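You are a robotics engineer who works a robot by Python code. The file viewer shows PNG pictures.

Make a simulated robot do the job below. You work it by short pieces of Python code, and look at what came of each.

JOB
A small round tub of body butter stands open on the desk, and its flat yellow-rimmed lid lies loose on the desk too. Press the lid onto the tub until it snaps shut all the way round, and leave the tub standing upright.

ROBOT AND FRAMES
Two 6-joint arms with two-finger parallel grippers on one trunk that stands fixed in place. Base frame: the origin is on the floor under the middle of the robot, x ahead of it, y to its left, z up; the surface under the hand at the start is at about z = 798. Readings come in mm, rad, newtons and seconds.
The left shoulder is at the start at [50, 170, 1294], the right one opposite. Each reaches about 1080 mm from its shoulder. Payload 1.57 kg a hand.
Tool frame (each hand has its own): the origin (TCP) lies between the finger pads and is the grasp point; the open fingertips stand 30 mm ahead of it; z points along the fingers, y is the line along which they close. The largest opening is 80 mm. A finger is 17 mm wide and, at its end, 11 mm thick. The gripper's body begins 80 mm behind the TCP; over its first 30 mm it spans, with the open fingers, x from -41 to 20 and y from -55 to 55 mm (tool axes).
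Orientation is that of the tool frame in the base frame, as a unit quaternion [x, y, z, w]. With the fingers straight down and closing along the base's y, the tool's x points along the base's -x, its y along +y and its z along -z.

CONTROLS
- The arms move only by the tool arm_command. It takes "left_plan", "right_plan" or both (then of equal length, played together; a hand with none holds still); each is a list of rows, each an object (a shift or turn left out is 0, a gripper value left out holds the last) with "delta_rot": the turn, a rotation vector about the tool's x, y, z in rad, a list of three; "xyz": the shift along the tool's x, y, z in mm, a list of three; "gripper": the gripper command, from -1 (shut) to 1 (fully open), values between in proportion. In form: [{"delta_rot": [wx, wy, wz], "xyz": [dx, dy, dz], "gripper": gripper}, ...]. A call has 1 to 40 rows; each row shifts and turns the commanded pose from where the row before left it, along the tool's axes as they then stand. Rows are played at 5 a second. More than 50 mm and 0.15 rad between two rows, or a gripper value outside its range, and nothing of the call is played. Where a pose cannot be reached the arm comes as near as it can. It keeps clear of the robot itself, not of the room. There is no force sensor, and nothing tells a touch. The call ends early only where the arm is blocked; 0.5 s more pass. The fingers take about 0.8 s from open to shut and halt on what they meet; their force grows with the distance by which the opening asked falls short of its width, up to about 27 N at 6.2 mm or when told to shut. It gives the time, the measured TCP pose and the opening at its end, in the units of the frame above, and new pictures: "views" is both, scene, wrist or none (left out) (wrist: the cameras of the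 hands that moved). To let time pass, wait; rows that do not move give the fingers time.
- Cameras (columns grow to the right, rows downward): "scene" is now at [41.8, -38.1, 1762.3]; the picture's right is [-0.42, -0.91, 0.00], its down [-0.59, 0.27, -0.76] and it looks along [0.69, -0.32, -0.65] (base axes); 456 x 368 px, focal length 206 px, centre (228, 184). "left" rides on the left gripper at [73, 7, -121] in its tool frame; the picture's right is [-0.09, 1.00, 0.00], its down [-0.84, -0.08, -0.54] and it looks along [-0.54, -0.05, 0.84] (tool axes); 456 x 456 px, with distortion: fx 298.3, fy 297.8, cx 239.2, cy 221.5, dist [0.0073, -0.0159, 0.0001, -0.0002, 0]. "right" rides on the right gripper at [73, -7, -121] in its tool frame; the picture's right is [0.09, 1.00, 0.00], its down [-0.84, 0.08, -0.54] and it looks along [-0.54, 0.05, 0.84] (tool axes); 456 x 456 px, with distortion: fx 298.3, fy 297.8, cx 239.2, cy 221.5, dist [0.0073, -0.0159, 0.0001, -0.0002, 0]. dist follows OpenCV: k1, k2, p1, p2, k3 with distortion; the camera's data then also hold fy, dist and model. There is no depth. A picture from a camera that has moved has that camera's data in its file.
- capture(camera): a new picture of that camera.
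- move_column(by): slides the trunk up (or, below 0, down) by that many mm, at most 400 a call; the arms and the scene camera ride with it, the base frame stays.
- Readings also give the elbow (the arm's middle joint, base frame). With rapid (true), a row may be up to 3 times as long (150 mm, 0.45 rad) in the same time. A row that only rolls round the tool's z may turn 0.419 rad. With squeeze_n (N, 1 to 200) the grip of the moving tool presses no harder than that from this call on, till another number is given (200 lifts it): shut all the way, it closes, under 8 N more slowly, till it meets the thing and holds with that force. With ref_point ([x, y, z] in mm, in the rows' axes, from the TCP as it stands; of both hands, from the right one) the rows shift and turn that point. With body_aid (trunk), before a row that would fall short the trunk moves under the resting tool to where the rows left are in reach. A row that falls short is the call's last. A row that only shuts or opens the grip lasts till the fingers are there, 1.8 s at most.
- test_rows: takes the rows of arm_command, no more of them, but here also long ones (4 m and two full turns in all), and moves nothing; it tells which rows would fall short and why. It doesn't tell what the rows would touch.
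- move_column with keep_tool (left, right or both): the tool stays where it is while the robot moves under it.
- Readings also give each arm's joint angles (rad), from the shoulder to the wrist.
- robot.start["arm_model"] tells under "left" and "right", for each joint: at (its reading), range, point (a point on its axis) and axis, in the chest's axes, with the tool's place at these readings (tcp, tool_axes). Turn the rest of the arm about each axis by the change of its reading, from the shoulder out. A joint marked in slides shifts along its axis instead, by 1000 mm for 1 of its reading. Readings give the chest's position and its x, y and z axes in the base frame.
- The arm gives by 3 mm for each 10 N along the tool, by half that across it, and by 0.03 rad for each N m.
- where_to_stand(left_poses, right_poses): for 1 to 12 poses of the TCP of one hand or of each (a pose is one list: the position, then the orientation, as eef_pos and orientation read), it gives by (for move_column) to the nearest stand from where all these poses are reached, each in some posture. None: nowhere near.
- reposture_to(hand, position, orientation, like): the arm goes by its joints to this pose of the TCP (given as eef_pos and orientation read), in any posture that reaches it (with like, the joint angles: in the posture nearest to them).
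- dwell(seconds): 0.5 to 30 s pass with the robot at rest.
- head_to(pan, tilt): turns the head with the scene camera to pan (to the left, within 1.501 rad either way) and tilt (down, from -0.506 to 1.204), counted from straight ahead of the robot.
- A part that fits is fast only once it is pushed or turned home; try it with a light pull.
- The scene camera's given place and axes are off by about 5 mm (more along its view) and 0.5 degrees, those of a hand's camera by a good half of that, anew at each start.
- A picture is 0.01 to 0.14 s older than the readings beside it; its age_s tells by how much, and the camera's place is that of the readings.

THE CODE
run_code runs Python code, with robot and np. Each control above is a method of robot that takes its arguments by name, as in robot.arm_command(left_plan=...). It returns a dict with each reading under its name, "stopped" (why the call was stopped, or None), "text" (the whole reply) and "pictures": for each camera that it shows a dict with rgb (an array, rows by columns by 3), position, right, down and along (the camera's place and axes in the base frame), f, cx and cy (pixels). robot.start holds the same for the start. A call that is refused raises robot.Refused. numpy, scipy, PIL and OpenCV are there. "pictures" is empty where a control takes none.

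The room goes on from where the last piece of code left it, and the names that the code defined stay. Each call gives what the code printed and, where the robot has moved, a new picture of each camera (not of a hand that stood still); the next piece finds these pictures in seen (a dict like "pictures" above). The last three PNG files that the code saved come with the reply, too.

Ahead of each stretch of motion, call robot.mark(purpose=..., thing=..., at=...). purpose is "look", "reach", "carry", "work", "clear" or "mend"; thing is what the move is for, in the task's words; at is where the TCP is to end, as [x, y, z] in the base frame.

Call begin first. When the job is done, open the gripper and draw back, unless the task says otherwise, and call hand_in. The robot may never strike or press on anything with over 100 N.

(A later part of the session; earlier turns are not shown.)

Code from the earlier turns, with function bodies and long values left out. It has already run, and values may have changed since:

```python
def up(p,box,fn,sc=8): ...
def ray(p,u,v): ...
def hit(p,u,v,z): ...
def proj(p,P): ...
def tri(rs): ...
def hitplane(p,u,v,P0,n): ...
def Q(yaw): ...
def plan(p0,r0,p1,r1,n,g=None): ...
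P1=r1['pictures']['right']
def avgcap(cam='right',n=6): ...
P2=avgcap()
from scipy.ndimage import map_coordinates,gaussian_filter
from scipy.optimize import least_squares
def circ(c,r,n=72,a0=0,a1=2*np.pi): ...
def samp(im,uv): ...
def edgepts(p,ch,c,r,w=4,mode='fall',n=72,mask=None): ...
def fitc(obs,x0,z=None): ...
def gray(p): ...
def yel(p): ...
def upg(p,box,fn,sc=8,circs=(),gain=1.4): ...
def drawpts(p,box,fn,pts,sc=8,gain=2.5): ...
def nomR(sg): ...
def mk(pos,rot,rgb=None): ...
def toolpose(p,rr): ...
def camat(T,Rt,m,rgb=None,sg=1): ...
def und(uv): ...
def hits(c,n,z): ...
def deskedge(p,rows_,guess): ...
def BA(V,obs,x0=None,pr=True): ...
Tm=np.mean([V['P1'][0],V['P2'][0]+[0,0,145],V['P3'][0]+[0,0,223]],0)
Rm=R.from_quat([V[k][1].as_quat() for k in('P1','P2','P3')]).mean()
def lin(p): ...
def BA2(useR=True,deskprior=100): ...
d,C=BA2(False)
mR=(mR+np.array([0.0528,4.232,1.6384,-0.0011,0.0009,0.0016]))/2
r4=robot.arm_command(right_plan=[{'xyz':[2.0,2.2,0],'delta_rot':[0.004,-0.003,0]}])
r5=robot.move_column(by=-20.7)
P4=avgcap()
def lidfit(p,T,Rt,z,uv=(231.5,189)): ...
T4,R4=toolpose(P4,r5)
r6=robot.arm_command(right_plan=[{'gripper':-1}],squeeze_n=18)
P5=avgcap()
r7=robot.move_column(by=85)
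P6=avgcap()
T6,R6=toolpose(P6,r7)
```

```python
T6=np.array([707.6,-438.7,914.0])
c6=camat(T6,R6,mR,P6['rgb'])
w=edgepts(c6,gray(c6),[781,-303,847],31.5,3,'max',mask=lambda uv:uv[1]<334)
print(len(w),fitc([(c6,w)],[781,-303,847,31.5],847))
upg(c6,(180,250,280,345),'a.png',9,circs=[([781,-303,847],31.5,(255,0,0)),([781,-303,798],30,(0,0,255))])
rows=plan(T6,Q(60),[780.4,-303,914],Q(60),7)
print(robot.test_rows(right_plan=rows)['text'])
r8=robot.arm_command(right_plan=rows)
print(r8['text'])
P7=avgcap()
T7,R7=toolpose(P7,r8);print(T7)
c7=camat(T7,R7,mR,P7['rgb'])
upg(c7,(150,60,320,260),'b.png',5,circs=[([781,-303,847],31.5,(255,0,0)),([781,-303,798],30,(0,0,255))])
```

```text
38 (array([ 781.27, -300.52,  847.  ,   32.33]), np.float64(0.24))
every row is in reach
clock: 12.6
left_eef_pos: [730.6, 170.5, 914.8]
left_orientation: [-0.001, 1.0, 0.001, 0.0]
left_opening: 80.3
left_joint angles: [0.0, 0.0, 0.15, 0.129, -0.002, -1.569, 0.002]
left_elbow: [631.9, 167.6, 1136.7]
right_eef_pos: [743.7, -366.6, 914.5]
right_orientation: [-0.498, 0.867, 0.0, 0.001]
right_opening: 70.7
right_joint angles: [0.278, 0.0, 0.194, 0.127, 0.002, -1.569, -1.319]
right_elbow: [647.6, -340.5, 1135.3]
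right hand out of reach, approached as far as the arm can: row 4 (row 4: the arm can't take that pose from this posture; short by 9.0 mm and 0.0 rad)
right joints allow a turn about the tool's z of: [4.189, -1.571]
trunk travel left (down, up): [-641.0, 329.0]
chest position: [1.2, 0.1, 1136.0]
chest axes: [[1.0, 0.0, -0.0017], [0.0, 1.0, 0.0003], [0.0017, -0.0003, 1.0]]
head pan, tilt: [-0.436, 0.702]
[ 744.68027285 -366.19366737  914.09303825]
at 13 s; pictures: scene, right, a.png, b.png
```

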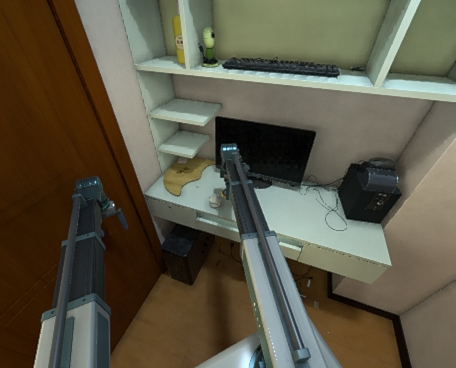

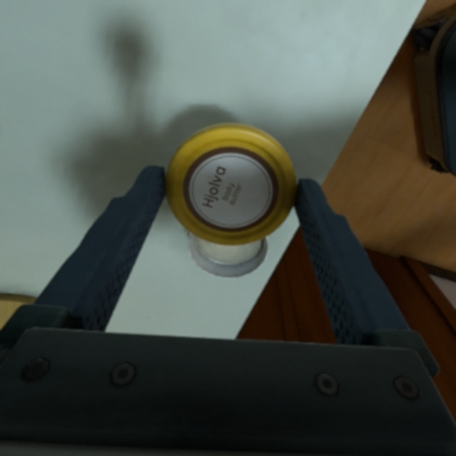

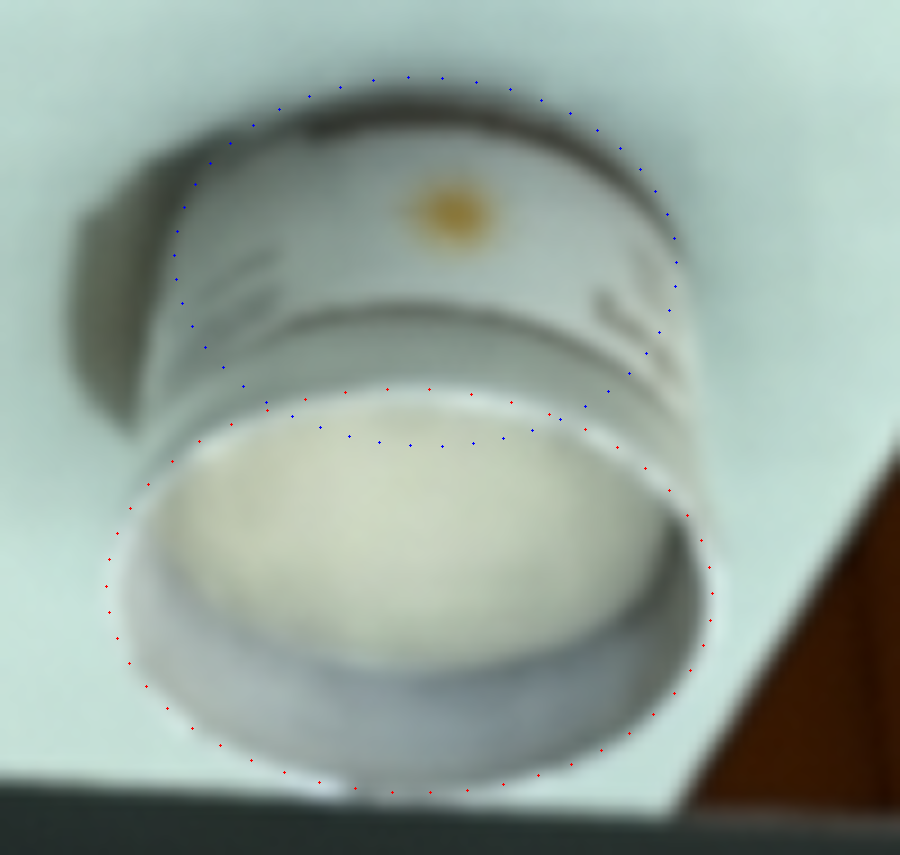

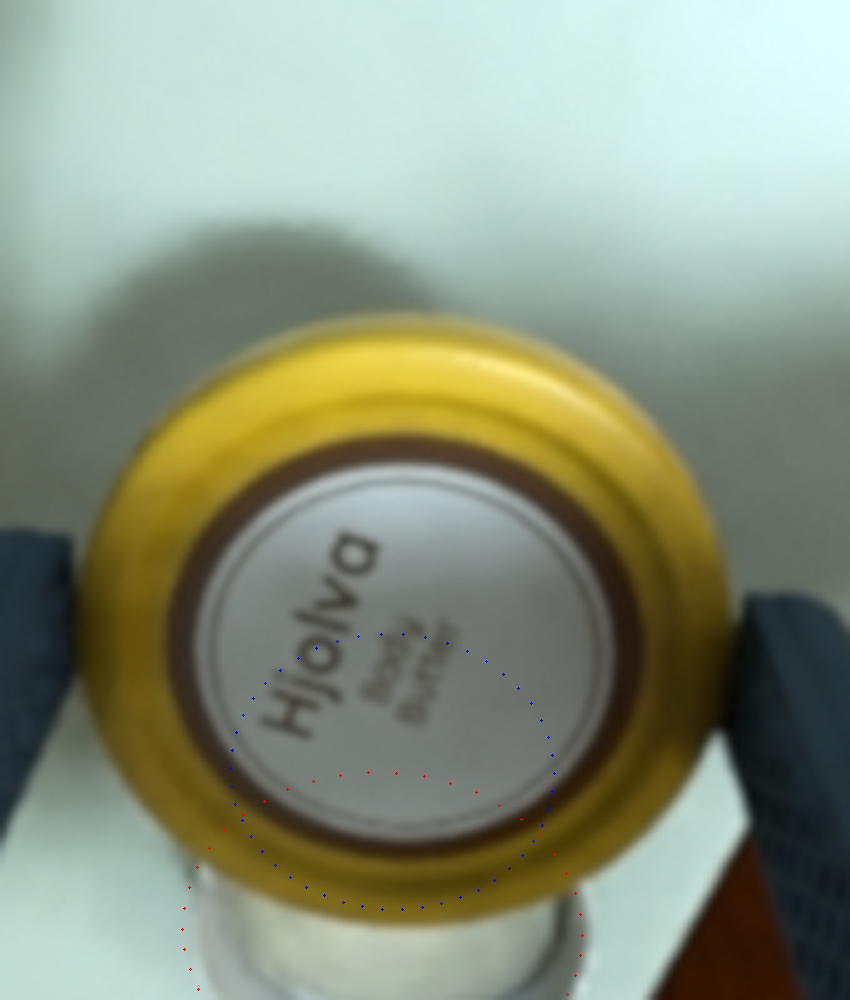

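```python
print(r8['stopped'])
upg(c7,(180,215,280,290),'a.png',10,circs=[([781,-303,847],31.5,(255,0,0))])
rows=plan(T7,Q(60),[780.4,-302,T7[2]],Q(60),5)
print(robot.test_rows(right_plan=rows)['text'])
print(np.array([r['xyz'] for r in rows]).round(1))
print(lidfit(P7,T4,R4,807)[:2])
```

```text
None
every row is in reach
[[-11.2   0.2   0. ]
 [-16.5   0.3   0. ]
 [-18.2   0.3   0. ]
 [-16.5   0.3   0. ]
 [-11.2   0.2   0. ]]
((array([ 707.56, -438.81,  807.  ,   22.3 ]), np.float64(0.02)), (array([ 707.22, -439.41,  807.  ,   34.71]), np.float64(0.21)))
at 13 s; pictures: scene, a.png
```

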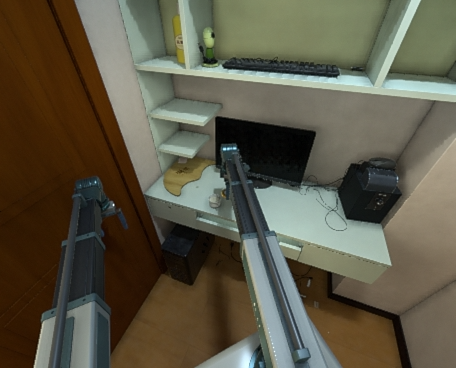

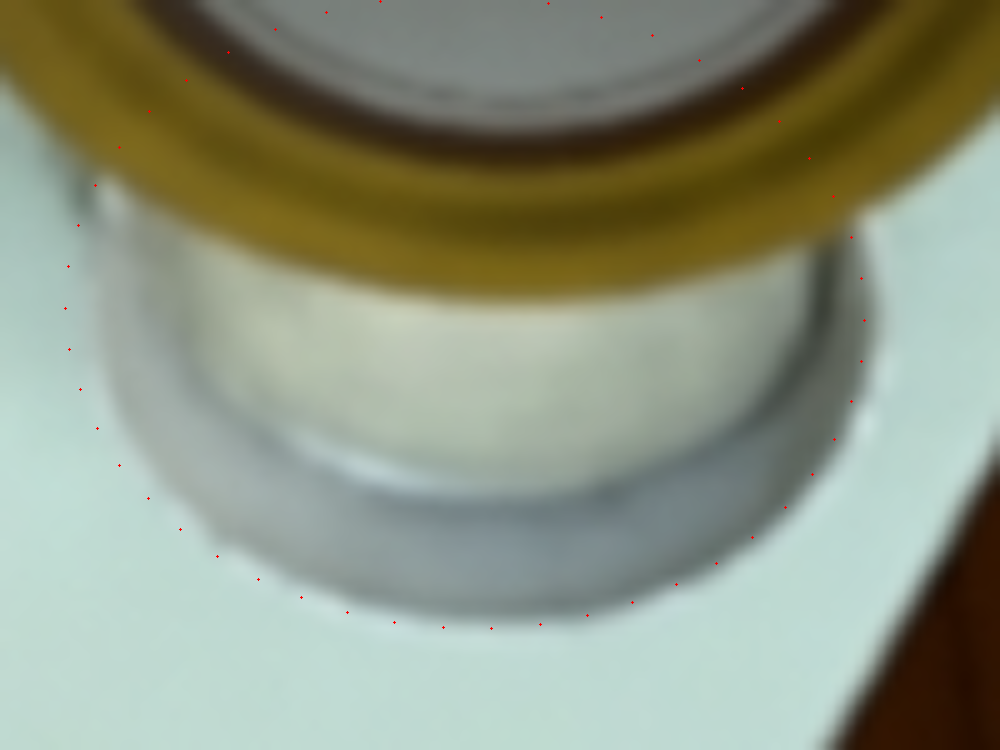

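```python
def G(p):return gaussian_filter(np.asarray(p['rgb'],float)[...,1],0.4)
w7=edgepts(c7,G(c7),[780,-302,847],31,3,'rise',mask=lambda uv:uv[1]>243)
c2=camat(Tm+[0,0,-145],Rm,mR,P2['rgb']);c1=camat(Tm,Rm,mR,P1['rgb'])
w6=edgepts(c6,G(c6),[781,-302,847],31,3,'rise',mask=lambda uv:310<uv[1]<335)
w2=edgepts(c2,G(c2),[781,-302,847],31,3,'rise',mask=lambda uv:uv[1]>298)
w1=edgepts(c1,G(c1),[781,-302,847],31,3,'rise',mask=lambda uv:uv[1]>219)
for z in (845,847,849):
    print(z,[fitc([o],[781,-303,847,31],z)[0] for o in((c1,w1),(c2,w2),(c6,w6),(c7,w7))])
print(fitc([(c1,w1),(c2,w2),(c6,w6),(c7,w7)],[781,-303,847,31]))
print(fitc([(c6,w6),(c7,w7)],[781,-303,847,31]))
```

```text
845 [array([ 782.16, -300.83,  845.  ,   30.03]), array([ 781.77, -300.95,  845.  ,   30.62]), array([ 782.26, -299.76,  845.  ,   30.75]), array([ 780.46, -300.61,  845.  ,   30.97])]
847 [array([ 781.56, -301.99,  847.  ,   29.85]), array([ 780.74, -302.93,  847.  ,   30.32]), array([ 781.1 , -301.91,  847.  ,   30.42]), array([ 779.72, -301.98,  847.  ,   30.64])]
849 [array([ 780.95, -303.15,  849.  ,   29.68]), array([ 779.7 , -304.91,  849.  ,   30.02]), array([ 779.94, -304.07,  849.  ,   30.09]), array([ 778.97, -303.36,  849.  ,   30.31])]
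(array([ 780.9 , -302.26,  846.87,   30.29]), np.float64(0.41))
(array([ 779.96, -302.85,  848.08,   30.27]), np.float64(0.49))
at 13 s; pictures: none, as the robot has not moved
```

```python
rows=plan(T7,Q(60),[780.0,-302.2,T7[2]],Q(60),6)
r9=robot.arm_command(right_plan=rows)
print(r9['text'])
P8=avgcap()
T8,R8=toolpose(P8,r9);print(T8)
c8=camat(T8,R8,mR,P8['rgb'])
upg(c8,(170,60,300,190),'b.png',7,circs=[([780.5,-302.2,847],31.5,(255,0,0)),([780.5,-302.2,800],29,(0,0,255))])
```

```text
clock: 13.6
left_eef_pos: [730.7, 170.4, 914.8]
left_orientation: [-0.001, 1.0, 0.001, 0.0]
left_opening: 80.3
left_joint angles: [0.0, 0.0, 0.15, 0.129, -0.002, -1.569, 0.002]
left_elbow: [631.9, 167.6, 1136.7]
right_eef_pos: [752.9, -354.2, 913.4]
right_orientation: [-0.498, 0.867, 0.0, 0.001]
right_opening: 70.7
right_joint angles: [0.257, 0.0, 0.195, 0.129, 0.002, -1.569, -1.299]
right_elbow: [654.7, -329.5, 1136.7]
right hand out of reach, approached as far as the arm can: row 2 (row 2: the arm can't take that pose from this posture; short by 7.0 mm and 0.0 rad)
right joints allow a turn about the tool's z of: [4.189, -1.571]
trunk travel left (down, up): [-641.0, 329.0]
chest position: [1.2, 0.1, 1136.0]
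chest axes: [[1.0, 0.0, -0.0017], [0.0, 1.0, 0.0003], [0.0017, -0.0003, 1.0]]
head pan, tilt: [-0.436, 0.702]
[ 753.5528865  -353.46272423  913.96882056]
at 14 s; pictures: scene, right, b.png
```

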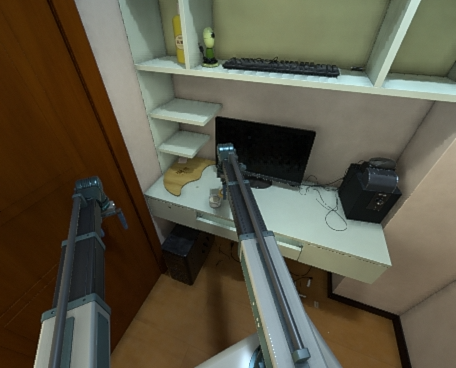

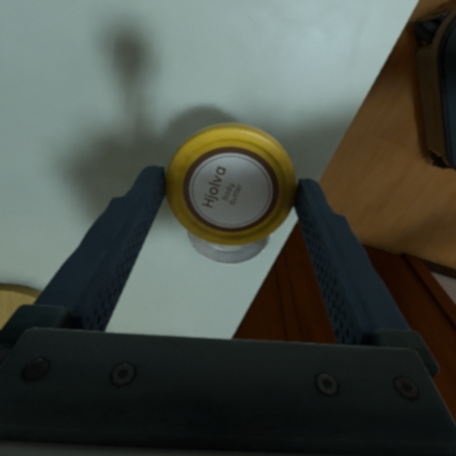

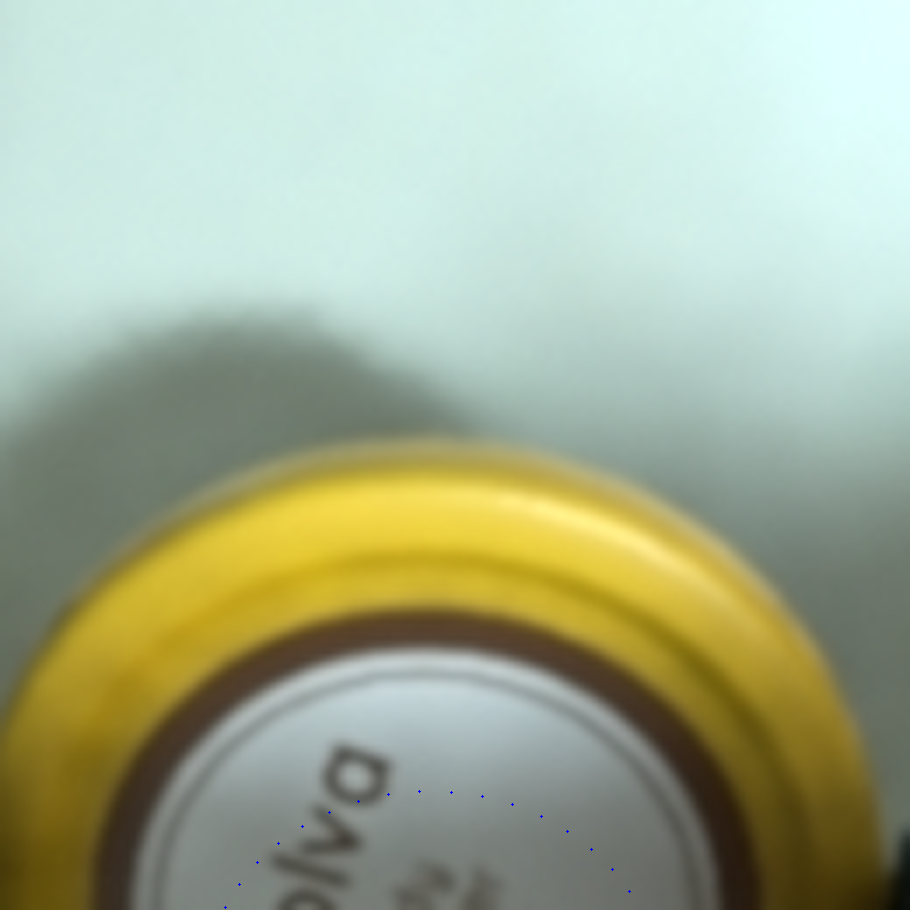

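```python
for dzz in (-20,-10,-5,-3,3,5,10,20):
    print(dzz,robot.test_rows(right_plan=[{'xyz':[0,0,dzz]}])['text'][:130])
rows=plan(T8,Q(60),[780.0,-302.2,T8[2]],Q(60),4)
print(np.array([r['xyz'] for r in rows]).round(1))
for dzz in (-20,20):
    print(dzz,robot.test_rows(right_plan=rows+[{'xyz':[0,0,dzz]}])['text'][:130])
for dx in (-50,-100,-200,-300,-400):
    print(dx,robot.test_rows(right_plan=[{'xyz':[dx,0,0]}])['text'][:200])
print(r9.keys())
```

```text
-20 right hand would fall short: row 1 (row 1: the arm can't take that pose from this posture; short by 21.0 mm and 0.0 rad; no clear 
-10 right hand would fall short: row 1 (row 1: the arm can't take that pose from this posture; short by 10.0 mm and 0.0 rad; no clear 
-5 right hand would fall short: row 1 (row 1: the arm can't take that pose from this posture; short by 5.0 mm and 0.0 rad; no clear p
-3 right hand would fall short: row 1 (row 1: the arm can't take that pose from this posture; short by 3.0 mm and 0.0 rad; no clear p
3 every row is in reach
5 right hand would fall short: row 1 (row 1: the arm can't take that pose from this posture; short by 5.0 mm and 0.0 rad; no clear p
10 right hand would fall short: row 1 (row 1: the arm can't take that pose from this posture; short by 10.0 mm and 0.0 rad; no clear 
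20 right hand would fall short: row 1 (row 1: the arm can't take that pose from this posture; short by 19.0 mm and 0.0 rad; no clear 
[[-11.7   0.6   0. ]
 [-17.1   0.8   0. ]
 [-17.1   0.8   0. ]
 [-11.7   0.6   0. ]]
-20 right hand would fall short: row 5 (row 5: the arm can't take that pose from this posture; short by 19.0 mm and 0.0 rad; no clear 
20 right hand would fall short: row 5 (row 5: the arm can't take that pose from this posture; short by 21.0 mm and 0.0 rad; no clear 
-50 every row is in reach
-100 every row is in reach
-200 every row is in reach
-300 every row is in reach
-400 right hand would fall short: row 1 (row 1: joint 2, 3 at its end (1 is at the shoulder); short by 70.0 mm and 0.0 rad; no clear posture reaches the last pose from here; with body_aid the robot looks f
dict_keys(['stopped', 'text', 'clock', 'left_eef_pos', 'left_orientation', 'left_opening', 'left_joint angles', 'left_elbow', 'right_eef_pos', 'right_orientation', 'right_opening', 'right_joint angles', 'right_elbow', 'right hand out of reach, approached as far as the arm can', "right joints allow a turn about the tool's z of", 'trunk travel left (down, up)', 'chest position', 'chest axes', 'head pan, tilt', 'pictures'])
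at 14 s; pictures: scene
```

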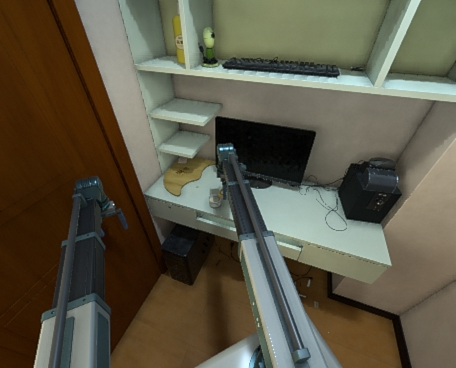

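```python
import re
def short(rows):
    t=robot.test_rows(right_plan=rows)['text'];m=re.search(r'short by ([\d.]+)',t);return float(m.group(1)) if m else 0
def zoff(pre):
    lo,hi=10,30
    for _ in range(8):
        m=(lo+hi)/2
        if short([{'xyz':[pre[0],pre[1],m]}])>=21: hi=m
        else: lo=m
    a=20.5-(lo+hi)/2
    lo,hi=10,30
    for _ in range(8):
        m=(lo+hi)/2
        if short([{'xyz':[pre[0],pre[1],-m]}])>=21: hi=m
        else: lo=m
    return round(a,2),round(-(20.5-(lo+hi)/2),2)
for pre in [(0,0),(-58,0),(-150,0),(100,0),(0,100),(0,-100)]:
    print(pre,zoff(pre))
```

```text
(0, 0) (-0.55, -0.54)
(-58, 0) (10.46, -10.46)
(-150, 0) (10.46, -10.46)
(100, 0) (10.46, -10.46)
(0, 100) (10.46, -10.46)
(0, -100) (10.46, -10.46)
at 14 s; pictures: scene
```

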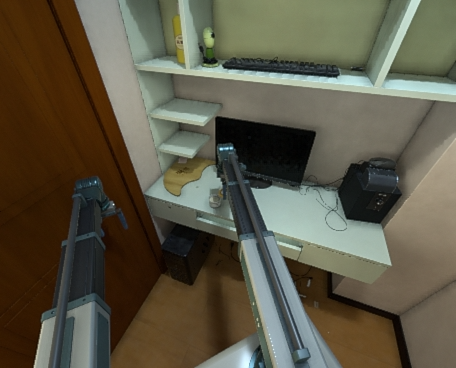

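```python
def zoff(pre):
    out=[]
    for sg in (1,-1):
        lo,hi=10,30
        for _ in range(8):
            m=(lo+hi)/2
            if short(pre+[{'xyz':[0,0,sg*m]}])>=21: hi=m
            else: lo=m
        out.append(round(sg*(20.5-(lo+hi)/2),2))
    return out
for pre in [(-10,0),(-30,0),(-58,0),(-150,0),(100,0),(0,100),(0,-100)]:
    print(pre,zoff([{'xyz':[pre[0],pre[1],0]}]))
print('plan',zoff(rows))
```

```text
(-10, 0) [-0.55, -0.54]
(-30, 0) [-0.87, -0.85]
(-58, 0) [-0.16, -0.23]
(-150, 0) [-0.24, -0.46]
(100, 0) [-0.09, -0.15]
(0, 100) [-0.09, -0.15]
(0, -100) [-0.55, -0.62]
plan [0.85, 0.79]
at 14 s; pictures: scene
```

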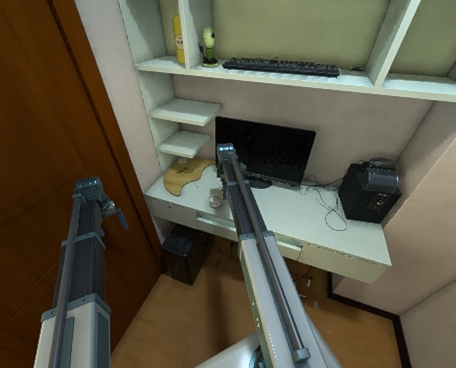

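```python
robot.mark(purpose="carry",thing="lid",at=[780,-302.2,877])
try:
    r10=robot.reposture_to(hand='right',position=[780.0,-302.2,914.0],orientation=[float(x) for x in Q(60).as_quat()],like=[0.178,0,0.203,0.137,0.0,-1.569,-1.222])
    print(r10['text'])
    P9=avgcap()
    T9,R9=toolpose(P9,r10);print(T9)
    c9=camat(T9,R9,mR,P9['rgb'])
    upg(c9,(170,60,300,190),'b.png',7,circs=[([780.5,-302.2,847],31.5,(255,0,0)),([780.5,-302.2,800],29,(0,0,255))])
except robot.Refused as e: print('refused',e)
```

```text
clock: 14.7
left_eef_pos: [730.7, 170.2, 914.8]
left_orientation: [-0.001, 1.0, 0.001, 0.0]
left_opening: 80.3
left_joint angles: [0.0, 0.0, 0.15, 0.129, -0.002, -1.569, 0.002]
left_elbow: [629.5, 167.9, 1136.4]
right_eef_pos: [780.1, -302.6, 913.9]
right_orientation: [-0.498, 0.867, 0.0, 0.001]
right_opening: 70.7
right_joint angles: [0.18, 0.0, 0.202, 0.138, 0.002, -1.569, -1.222]
right_elbow: [678.7, -281.3, 1136.6]
trunk travel left (down, up): [-641.0, 329.0]
chest position: [1.2, 0.1, 1136.0]
chest axes: [[1.0, -0.0001, -0.0017], [0.0001, 1.0, 0.0002], [0.0017, -0.0002, 1.0]]
head pan, tilt: [-0.436, 0.702]
[ 780.58402975 -302.09915792  913.90563416]
at 15 s; pictures: scene, right, b.png
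```

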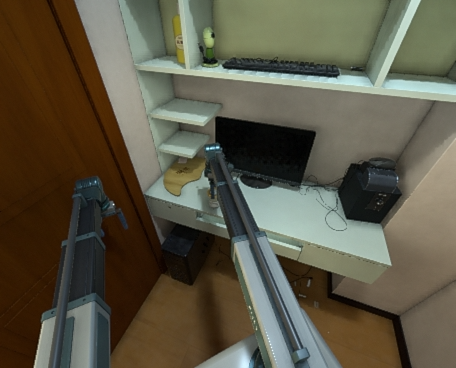

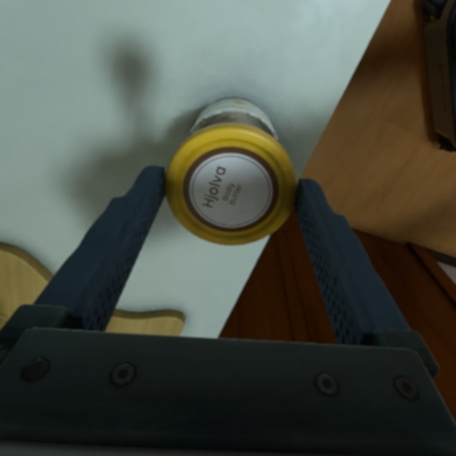

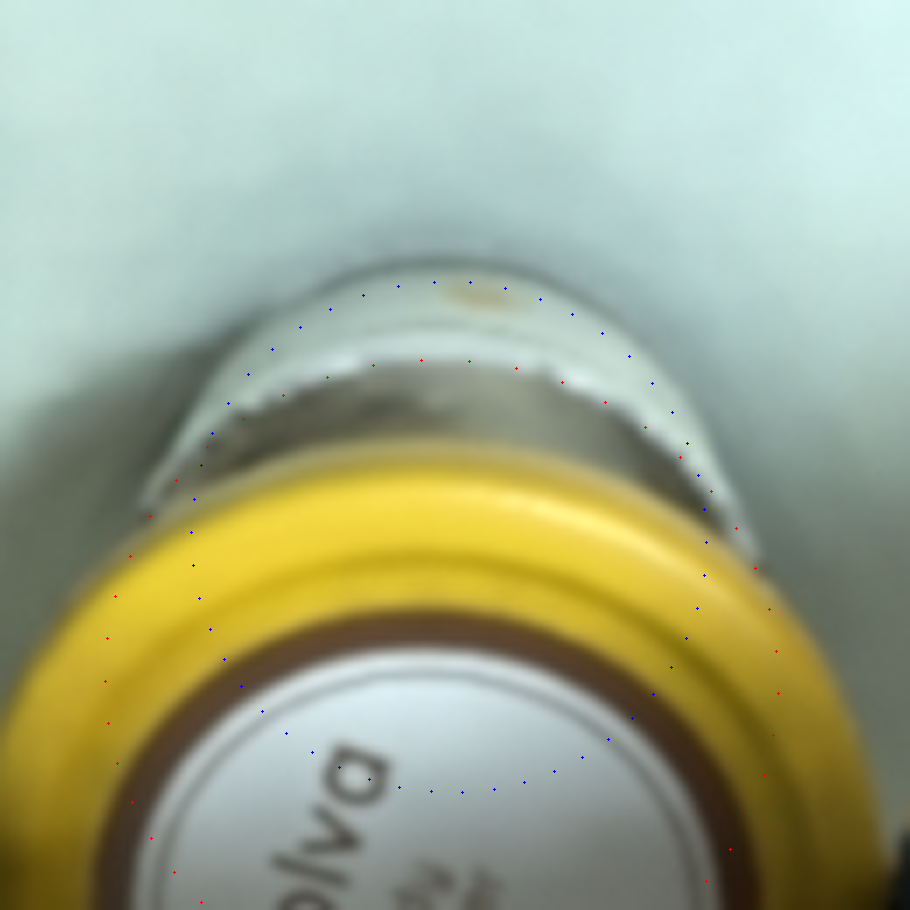

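```python
lidmask=lambda c,z:(lambda uv:np.hypot(*(hit(c,*uv,z)[:2]-T9[:2]))>37.5)
w9=edgepts(c9,G(c9),[780.5,-302.2,847],31,2.5,'rise',n=180,mask=lambda uv:uv[1]<140 and lidmask(c9,885)(uv))
print(len(w9))
for z in (846,847,848):
    H=np.array([hit(c9,*uv,z) for uv in w9])
    for r in (30.3,30.8,31.3):
        q=least_squares(lambda x:np.hypot(H[:,0]-x[0],H[:,1]-x[1])-r,[780,-302],loss='soft_l1',f_scale=.3);print(z,r,q.x.round(2),np.median(abs(q.fun)).round(2))
w8=edgepts(c8,G(c8),[780,-302,847],31,3,'rise',mask=lambda uv:uv[1]>242 and np.hypot(*(hit(c8,*uv,888)[:2]-T8[:2]))>38)
print(fitc([(c9,w9),(c8,w8),(c7,w7),(c6,w6)],[781,-303,847,31]),fitc([(c9,w9),(c8,w8),(c7,w7)],[781,-303,847,31],847))
print('lid',lidfit(P9,T9,R9,T9[2]-22)[:2])
drawpts(c9,(180,85,290,150),'a.png',w9,9,1.3)
```

```text
43
846 30.3 [ 780.25 -303.31] 0.15
846 30.8 [ 780.53 -302.85] 0.12
846 31.3 [ 780.82 -302.4 ] 0.1
847 30.3 [ 780.16 -303.5 ] 0.14
847 30.8 [ 780.44 -303.04] 0.11
847 31.3 [ 780.73 -302.59] 0.09
848 30.3 [ 780.07 -303.69] 0.13
848 30.8 [ 780.35 -303.23] 0.1
848 31.3 [ 780.63 -302.78] 0.09
(array([ 780.02, -303.43,  848.29,   30.49]), np.float64(0.3)) (array([ 780.08, -302.6 ,  847.  ,   30.97]), np.float64(0.33))
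lid ((array([ 781.04, -301.93,  891.91,   22.33]), np.float64(0.03)), (array([ 780.51, -302.47,  891.91,   34.85]), np.float64(0.16)))
at 15 s; pictures: a.png
```

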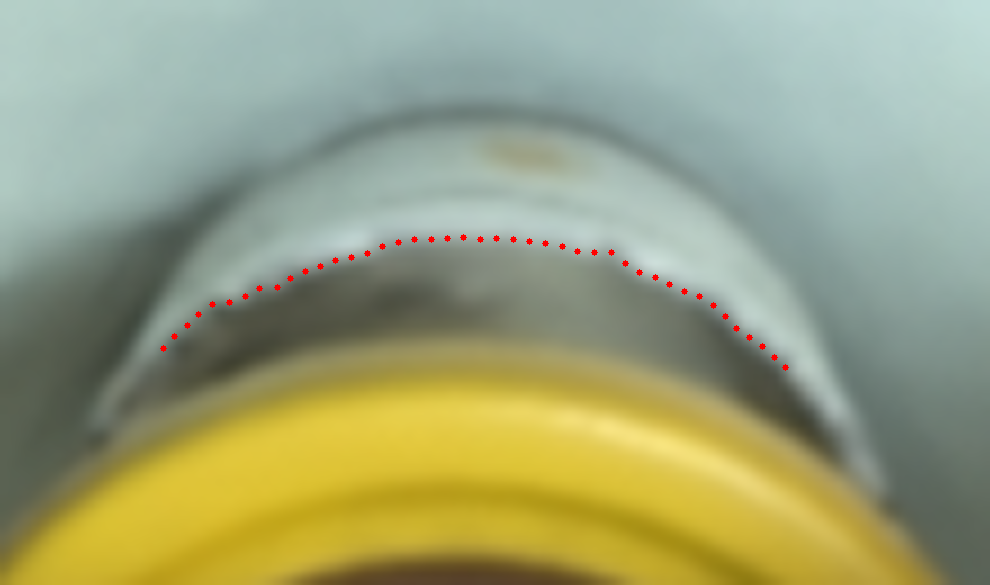

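```python
r11=robot.move_column(by=-39)
print(r11['text'])
P10=avgcap()
T10,R10=toolpose(P10,r11);print(T10)
c10=camat(T10,R10,mR,P10['rgb'])
print('lid in hand',lidfit(P10,T4,R4,807)[:2])
upg(c10,(150,90,320,260),'b.png',6)
```

```text
clock: 15.6
left_eef_pos: [731.3, 170.0, 875.5]
left_orientation: [-0.001, 1.0, 0.001, 0.0]
left_opening: 80.3
left_joint angles: [0.0, 0.0, 0.15, 0.129, -0.002, -1.569, 0.002]
left_elbow: [631.8, 171.5, 1096.6]
right_eef_pos: [781.4, -302.8, 873.6]
right_orientation: [-0.498, 0.867, 0.001, 0.001]
right_opening: 70.7
right_joint angles: [0.18, 0.0, 0.202, 0.138, 0.002, -1.571, -1.222]
right_elbow: [679.6, -282.8, 1095.6]
trunk travel left (down, up): [-602.0, 368.0]
chest position: [1.4, -0.5, 1095.2]
chest axes: [[1.0, 0.0, -0.0013], [0.0, 1.0, 0.0], [0.0013, 0.0, 1.0]]
head pan, tilt: [-0.436, 0.702]
[ 781.67831186 -302.06279892  874.49670729]
lid in hand ((array([ 707.68, -438.65,  807.  ,   21.59]), np.float64(0.53)), (array([ 706.82, -440.23,  807.  ,   34.  ]), np.float64(0.36)))
at 16 s; pictures: scene, right, left, b.png
```

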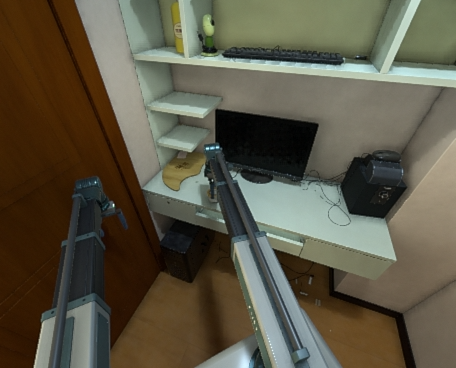

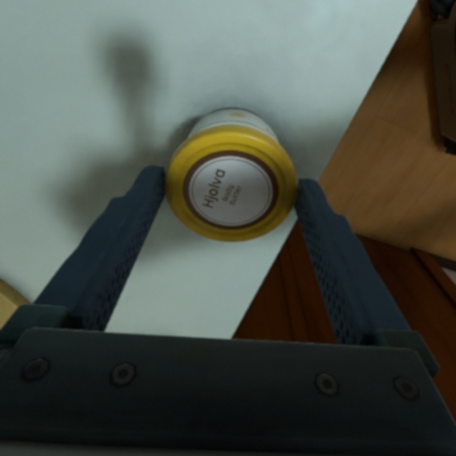

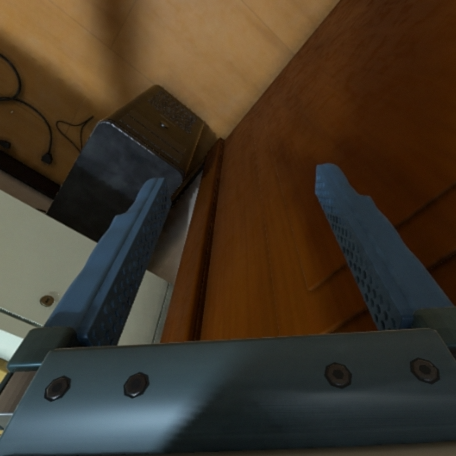

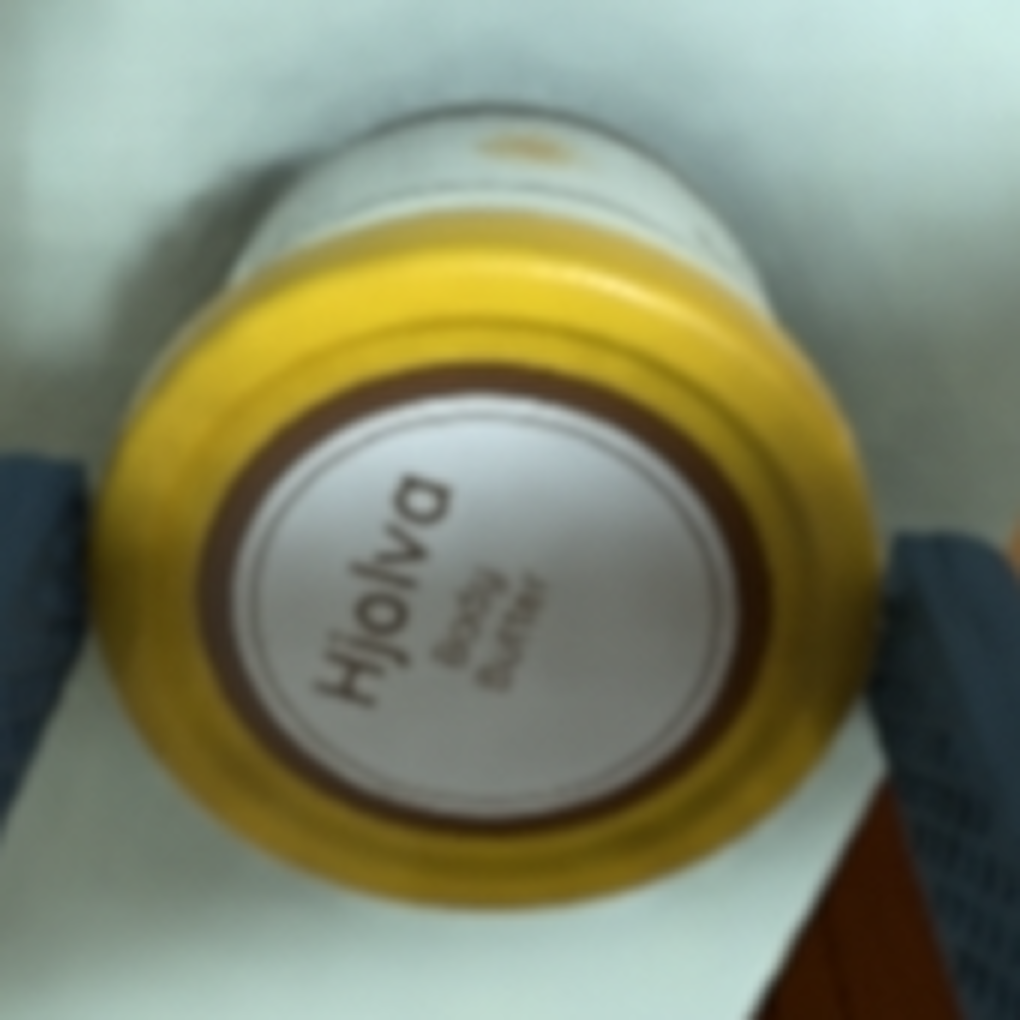

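```python
def whitepts(p,uv0=(231,190),r0=(30,52)):
    ch=lin(p);out=[]
    for a in np.linspace(0,2*np.pi,90,endpoint=False):
        rs=np.arange(*r0,0.1);uv=np.array(uv0)+rs[:,None]*[np.cos(a),np.sin(a)]
        g=np.gradient(gaussian_filter(np.log(samp(ch,uv)+0.05),3));gl=np.gradient(gaussian_filter(samp(ch,uv),3))
        i=gl.argmin();out.append(uv[i])
    return np.array(out)
def fit3d(c,pts,x0,r=22.3):
    n=und(pts);D=n@np.stack([c['right'],c['down'],c['along']]);O=c['position']
    def f(x):
        N=np.array([x[3],x[4],1.]);N/=np.linalg.norm(N)
        H=O+D*(((x[:3]-O)@N)/(D@N))[:,None];return np.linalg.norm(H-x[:3],axis=1)-r
    q=least_squares(f,np.r_[x0,0,0],loss='soft_l1',f_scale=0.05);return q.x,np.median(abs(q.fun))
XT=np.array([-.5,-.866,0]);YT=np.array([-.866,.5,0])
def rep(nm,c,T,**k):
    x,e=fit3d(c,whitepts(c,**k),np.array(T)+[0,0,-22]);N=np.array([x[3],x[4],0])
    print(nm,'centre',x[:3].round(2),'rel tool x,y,z',((x[:3]-T)@XT).round(2),((x[:3]-T)@YT).round(2),(x[2]-T[2]).round(2),'normal lean to +x,+y deg',np.degrees(N@XT).round(2),np.degrees(N@YT).round(2),'err',e.round(3));return x
rep('desk',camat(T4,R4,mR,P4['rgb']),T4);rep('held',c9,T9)
T10=T9+[0,0,-39];c10=camat(T10,R9,mR,P10['rgb']);rep('now',c10,T10)
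# tub's lower outline in both views
for nm,c in (('9',c9),('10',c10)):
    w=edgepts(c,G(c),[780.5,-302.9,802],31,3,'min',n=180,mask=lambda uv:uv[1]<(104 if nm=='9' else 114))
    H=np.array([hit(c,*uv,802) for uv in w])
    q=least_squares(lambda x:np.hypot(H[:,0]-x[0],H[:,1]-x[1])-31.5,[780,-302],loss='soft_l1',f_scale=.3);print(nm,len(w),q.x.round(2))
```

```text
desk centre [ 706.96 -438.77  806.79] rel tool x,y,z -0.01 0.13 -22.21 normal lean to +x,+y deg 0.41 0.05 err 0.02
held centre [ 781.09 -301.86  891.7 ] rel tool x,y,z -0.46 -0.31 -22.21 normal lean to +x,+y deg 0.52 -0.08 err 0.022
now centre [ 781.26 -301.6   853.24] rel tool x,y,z -0.77 -0.34 -21.66 normal lean to +x,+y deg -6.44 0.21 err 0.019
9 34 [ 780.7  -302.06]
10 29 [ 780.55 -302.93]
at 16 s; pictures: none, as the robot has not moved
```

```python
robot.mark(purpose="mend",thing="lid",at=[779.6,-303.8,872])
r12=robot.move_column(by=2.5)
r13=robot.arm_command(right_plan=[{'xyz':[2.0,0,0]}])
print(r13['text'])
P11=avgcap()
T11,R11=toolpose(P11,r13);print(T11)
c11=camat(T10+[0,0,2.5],R9,mR,P11['rgb']);rep('now',c11,T10+[0,0,2.5])
def base(c,vmax=114,z=802):
    w=edgepts(c,G(c),[780.5,-302.9,z],31,4,'min',n=180,mask=lambda uv:uv[1]<vmax)
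    H=np.array([hit(c,*uv,z) for uv in w])
    q=least_squares(lambda x:np.hypot(H[:,0]-x[0],H[:,1]-x[1])-31.5,[780,-302],loss='soft_l1',f_scale=.3)
    return np.r_[q.x,z]
for c in (c9,c10,c11):
    b=base(c,104 if c is c9 else 115)-T10;print('tub base rel tool',(b@XT).round(2),(b@YT).round(2))
upg(c11,(150,90,320,260),'b.png',6)
```

```text
clock: 17.0
left_eef_pos: [731.0, 168.5, 877.2]
left_orientation: [-0.001, 1.0, 0.001, 0.0]
left_opening: 80.3
left_joint angles: [-0.002, 0.0, 0.15, 0.131, -0.002, -1.569, 0.002]
left_elbow: [632.5, 168.7, 1099.5]
right_eef_pos: [780.4, -303.2, 877.5]
right_orientation: [-0.498, 0.867, 0.0, 0.001]
right_opening: 70.5
right_joint angles: [0.182, 0.0, 0.202, 0.138, 0.002, -1.569, -1.225]
right_elbow: [679.3, -285.7, 1099.3]
right joints allow a turn about the tool's z of: [4.189, -1.745]
trunk travel left (down, up): [-604.0, 366.0]
chest position: [1.6, -0.5, 1098.0]
chest axes: [[1.0, 0.0, -0.0017], [0.0, 1.0, 0.0002], [0.0017, -0.0002, 1.0]]
head pan, tilt: [-0.436, 0.702]
[ 780.42810275 -303.53425616  877.88490712]
now centre [ 781.19 -301.59  855.79] rel tool x,y,z -0.75 -0.27 -21.62 normal lean to +x,+y deg -6.49 0.22 err 0.017
tub base rel tool -0.09 -0.08
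tub base rel tool 0.75 -0.35
tub base rel tool -1.26 -0.1
at 17 s; pictures: scene, b.png
```

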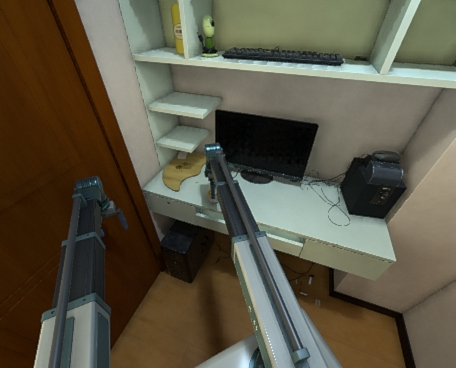

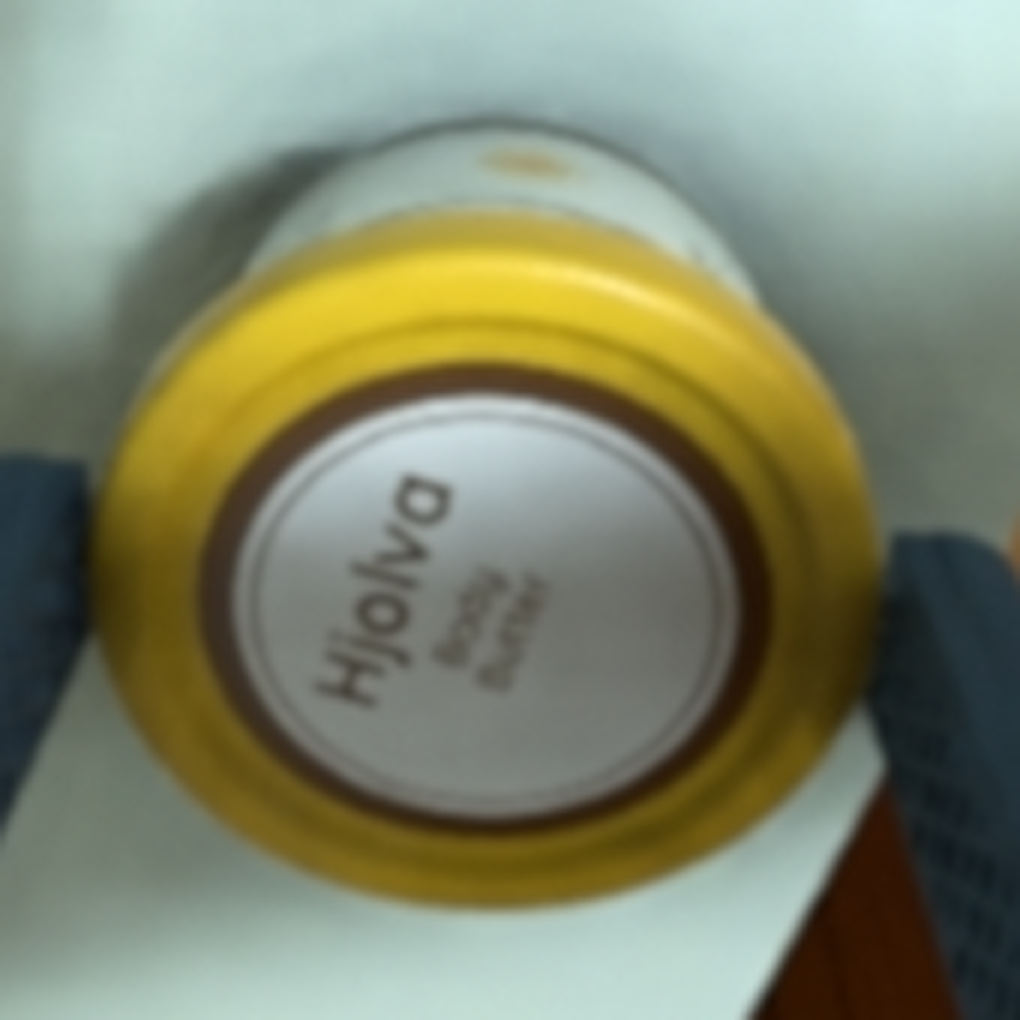

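```python
robot.mark(purpose="carry",thing="lid",at=[780,-303.6,872])
r14=robot.move_column(by=-5.5)
print(r14['right_eef_pos'],r14['right_orientation'],r14['right_opening'],r14['right_joint angles'],r14['chest axes'],r14['stopped'])
P12=avgcap()
print(toolpose(P12,r14)[0])
T12=T10+[0,0,-3]
c12=camat(T12,R9,mR,P12['rgb']);rep('now',c12,T12)
b=base(c12,116)-T10;print('tub base rel tool',(b@XT).round(2),(b@YT).round(2))
upg(c12,(150,90,320,260),'b.png',6)
```

```text
[779.9, -303.3, 871.5] [-0.498, 0.867, 0.001, 0.002] 70.5 [0.182, 0.0, 0.202, 0.138, 0.003, -1.567, -1.223] [[1.0, 0.0, -0.0016], [0.0, 1.0, 0.0002], [0.0016, -0.0002, 1.0]] None
[ 780.15513031 -303.16597273  871.80476638]
now centre [ 781.1  -301.9   850.32] rel tool x,y,z -0.43 -0.35 -21.58 normal lean to +x,+y deg -1.04 -0.7 err 0.02
tub base rel tool -1.29 -0.45
at 18 s; pictures: scene, right, left, b.png
```

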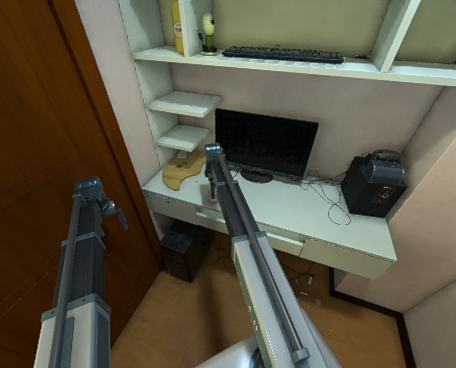

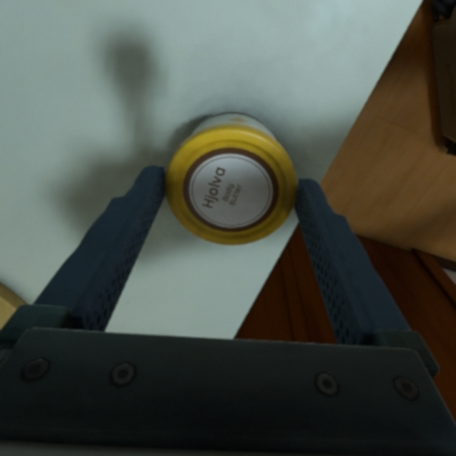

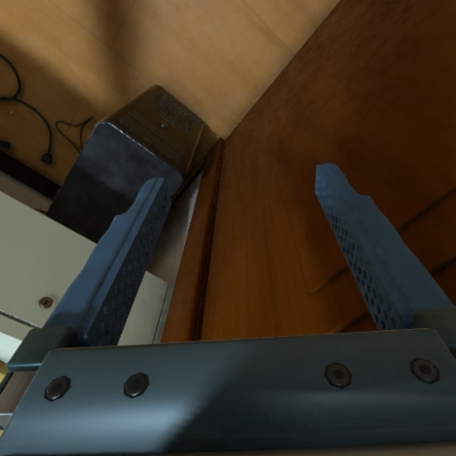

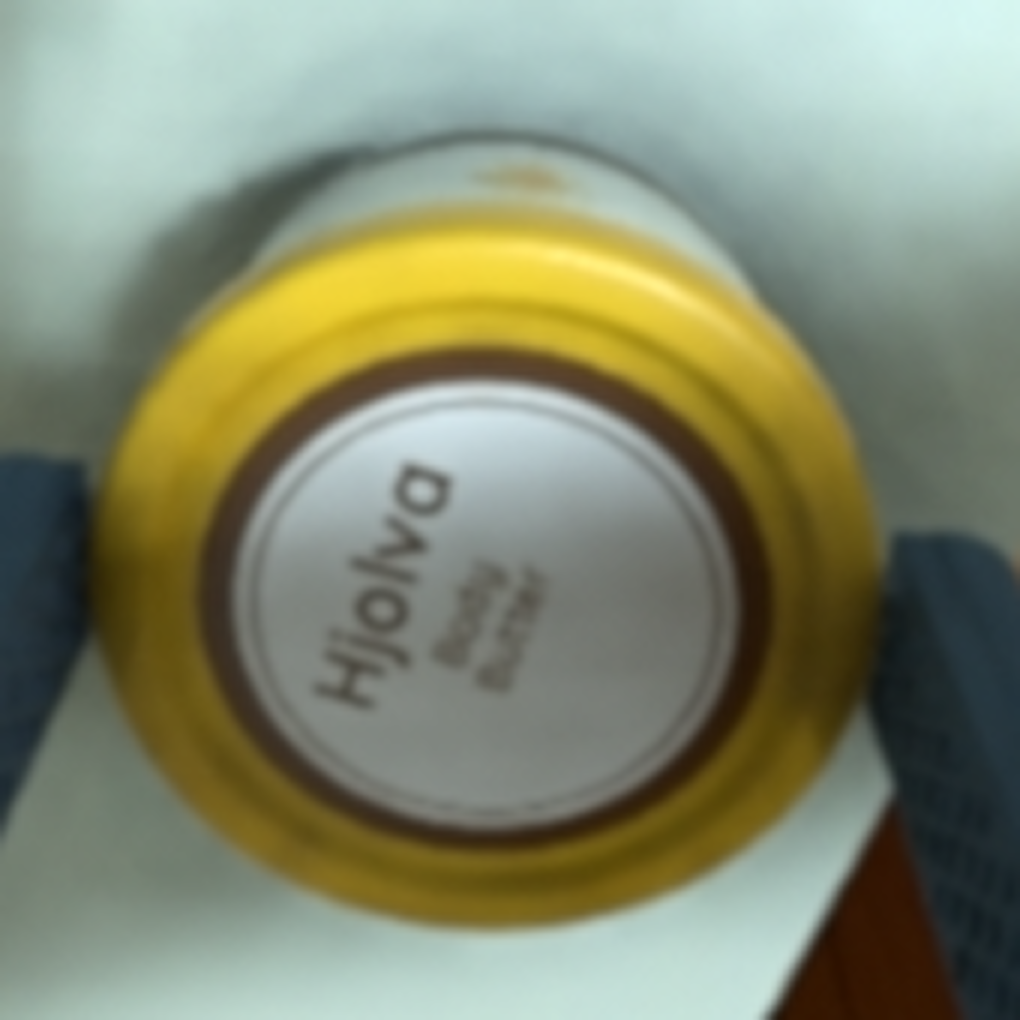

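```python
robot.mark(purpose="clear",thing="lid",at=[780,-303.4,887])
r15=robot.arm_command(right_plan=[{'gripper':1}],squeeze_n=200)
r16=robot.move_column(by=15)
print(r16['right_eef_pos'],r16['right_orientation'],r16['right_opening'],r16['right_joint angles'],r16['chest axes'],r16['stopped'])
P13=avgcap()
print(toolpose(P13,r16)[0])
T13=T10+[0,0,12]
c13=camat(T13,R9,mR,P13['rgb']);x13=rep('free',c13,T13,uv0=(232,178))
b=base(c13,112)-T10;print('tub base rel tool',(b@XT).round(2),(b@YT).round(2))
upg(c13,(150,80,320,250),'b.png',6)
```

```text
[779.8, -303.8, 886.6] [-0.5, 0.866, 0.001, 0.0] 79.8 [0.182, 0.0, 0.202, 0.138, 0.002, -1.571, -1.23] [[1.0, 0.0, -0.0018], [0.0, 1.0, 0.0002], [0.0018, -0.0002, 1.0]] None
[ 779.96827842 -303.66379392  886.83547891]
free centre [ 781.09 -301.72  849.74] rel tool x,y,z -0.58 -0.25 -37.16 normal lean to +x,+y deg 0.51 0.11 err 0.015
tub base rel tool -1.47 -0.72
at 19 s; pictures: scene, right, left, b.png
```

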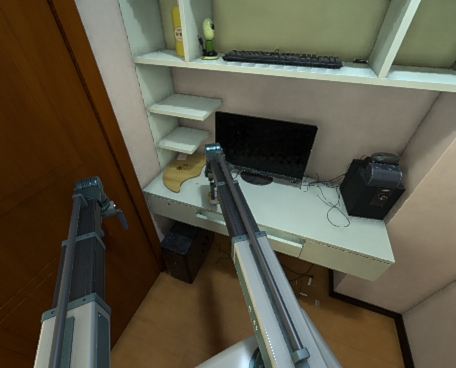

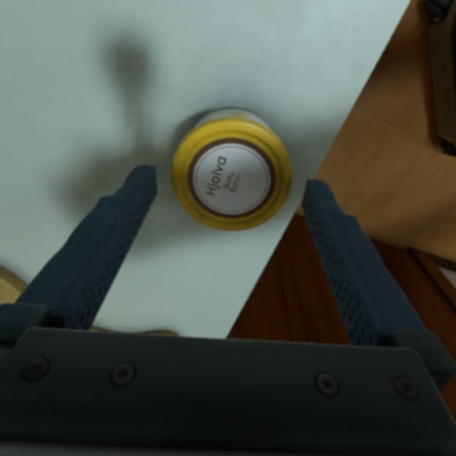

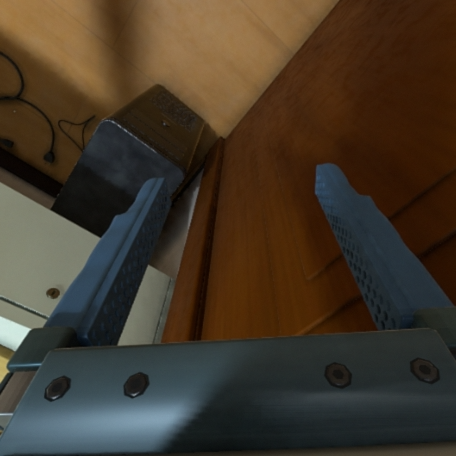

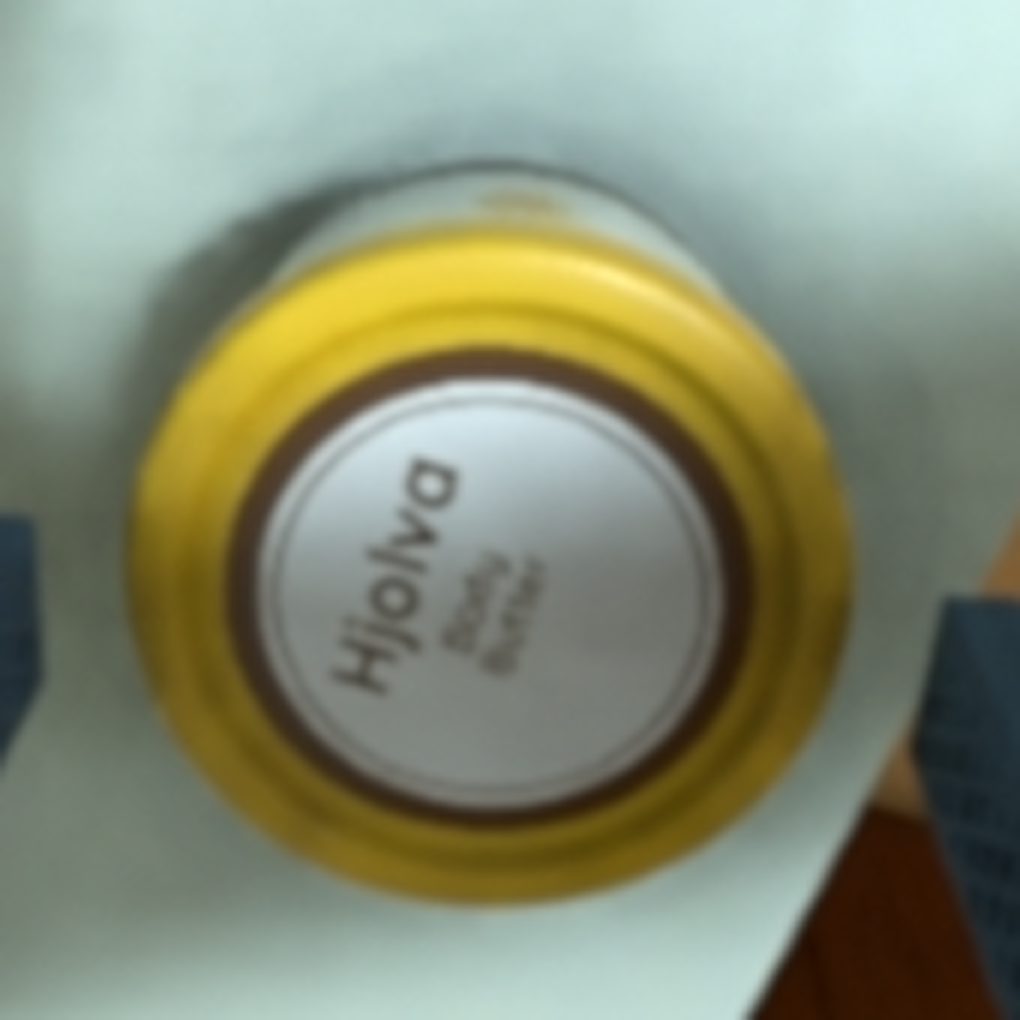

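```python
robot.mark(purpose="work",thing="lid",at=[780,-303.4,878])
r17=robot.arm_command(right_plan=[{'gripper':-0.3}])
r18=robot.move_column(by=-17)
print(r18['text'])
P14=avgcap()
print(toolpose(P14,r18)[0])
upg(P14,(150,90,320,260),'b.png',6)
```

```text
clock: 21.5
left_eef_pos: [731.4, 170.3, 881.3]
left_orientation: [-0.001, 1.0, 0.001, 0.0]
left_opening: 80.3
left_joint angles: [0.0, 0.0, 0.15, 0.131, -0.002, -1.571, 0.002]
left_elbow: [632.5, 167.8, 1100.4]
right_eef_pos: [778.8, -303.5, 881.2]
right_orientation: [-0.501, 0.866, 0.002, -0.001]
right_opening: 27.9
right_joint angles: [0.182, 0.0, 0.202, 0.138, 0.002, -1.573, -1.23]
right_elbow: [679.6, -283.9, 1101.3]
trunk travel left (down, up): [-607.0, 363.0]
chest position: [1.4, 0.2, 1101.9]
chest axes: [[1.0, 0.0, -0.0009], [0.0, 1.0, -0.0001], [0.0009, 0.0001, 1.0]]
head pan, tilt: [-0.436, 0.702]
stopped: the arm was blocked; the commanded pose is now the measured one
[ 779.92636057 -303.10495559  881.26262905]
at 22 s; pictures: scene, right, left, b.png
```

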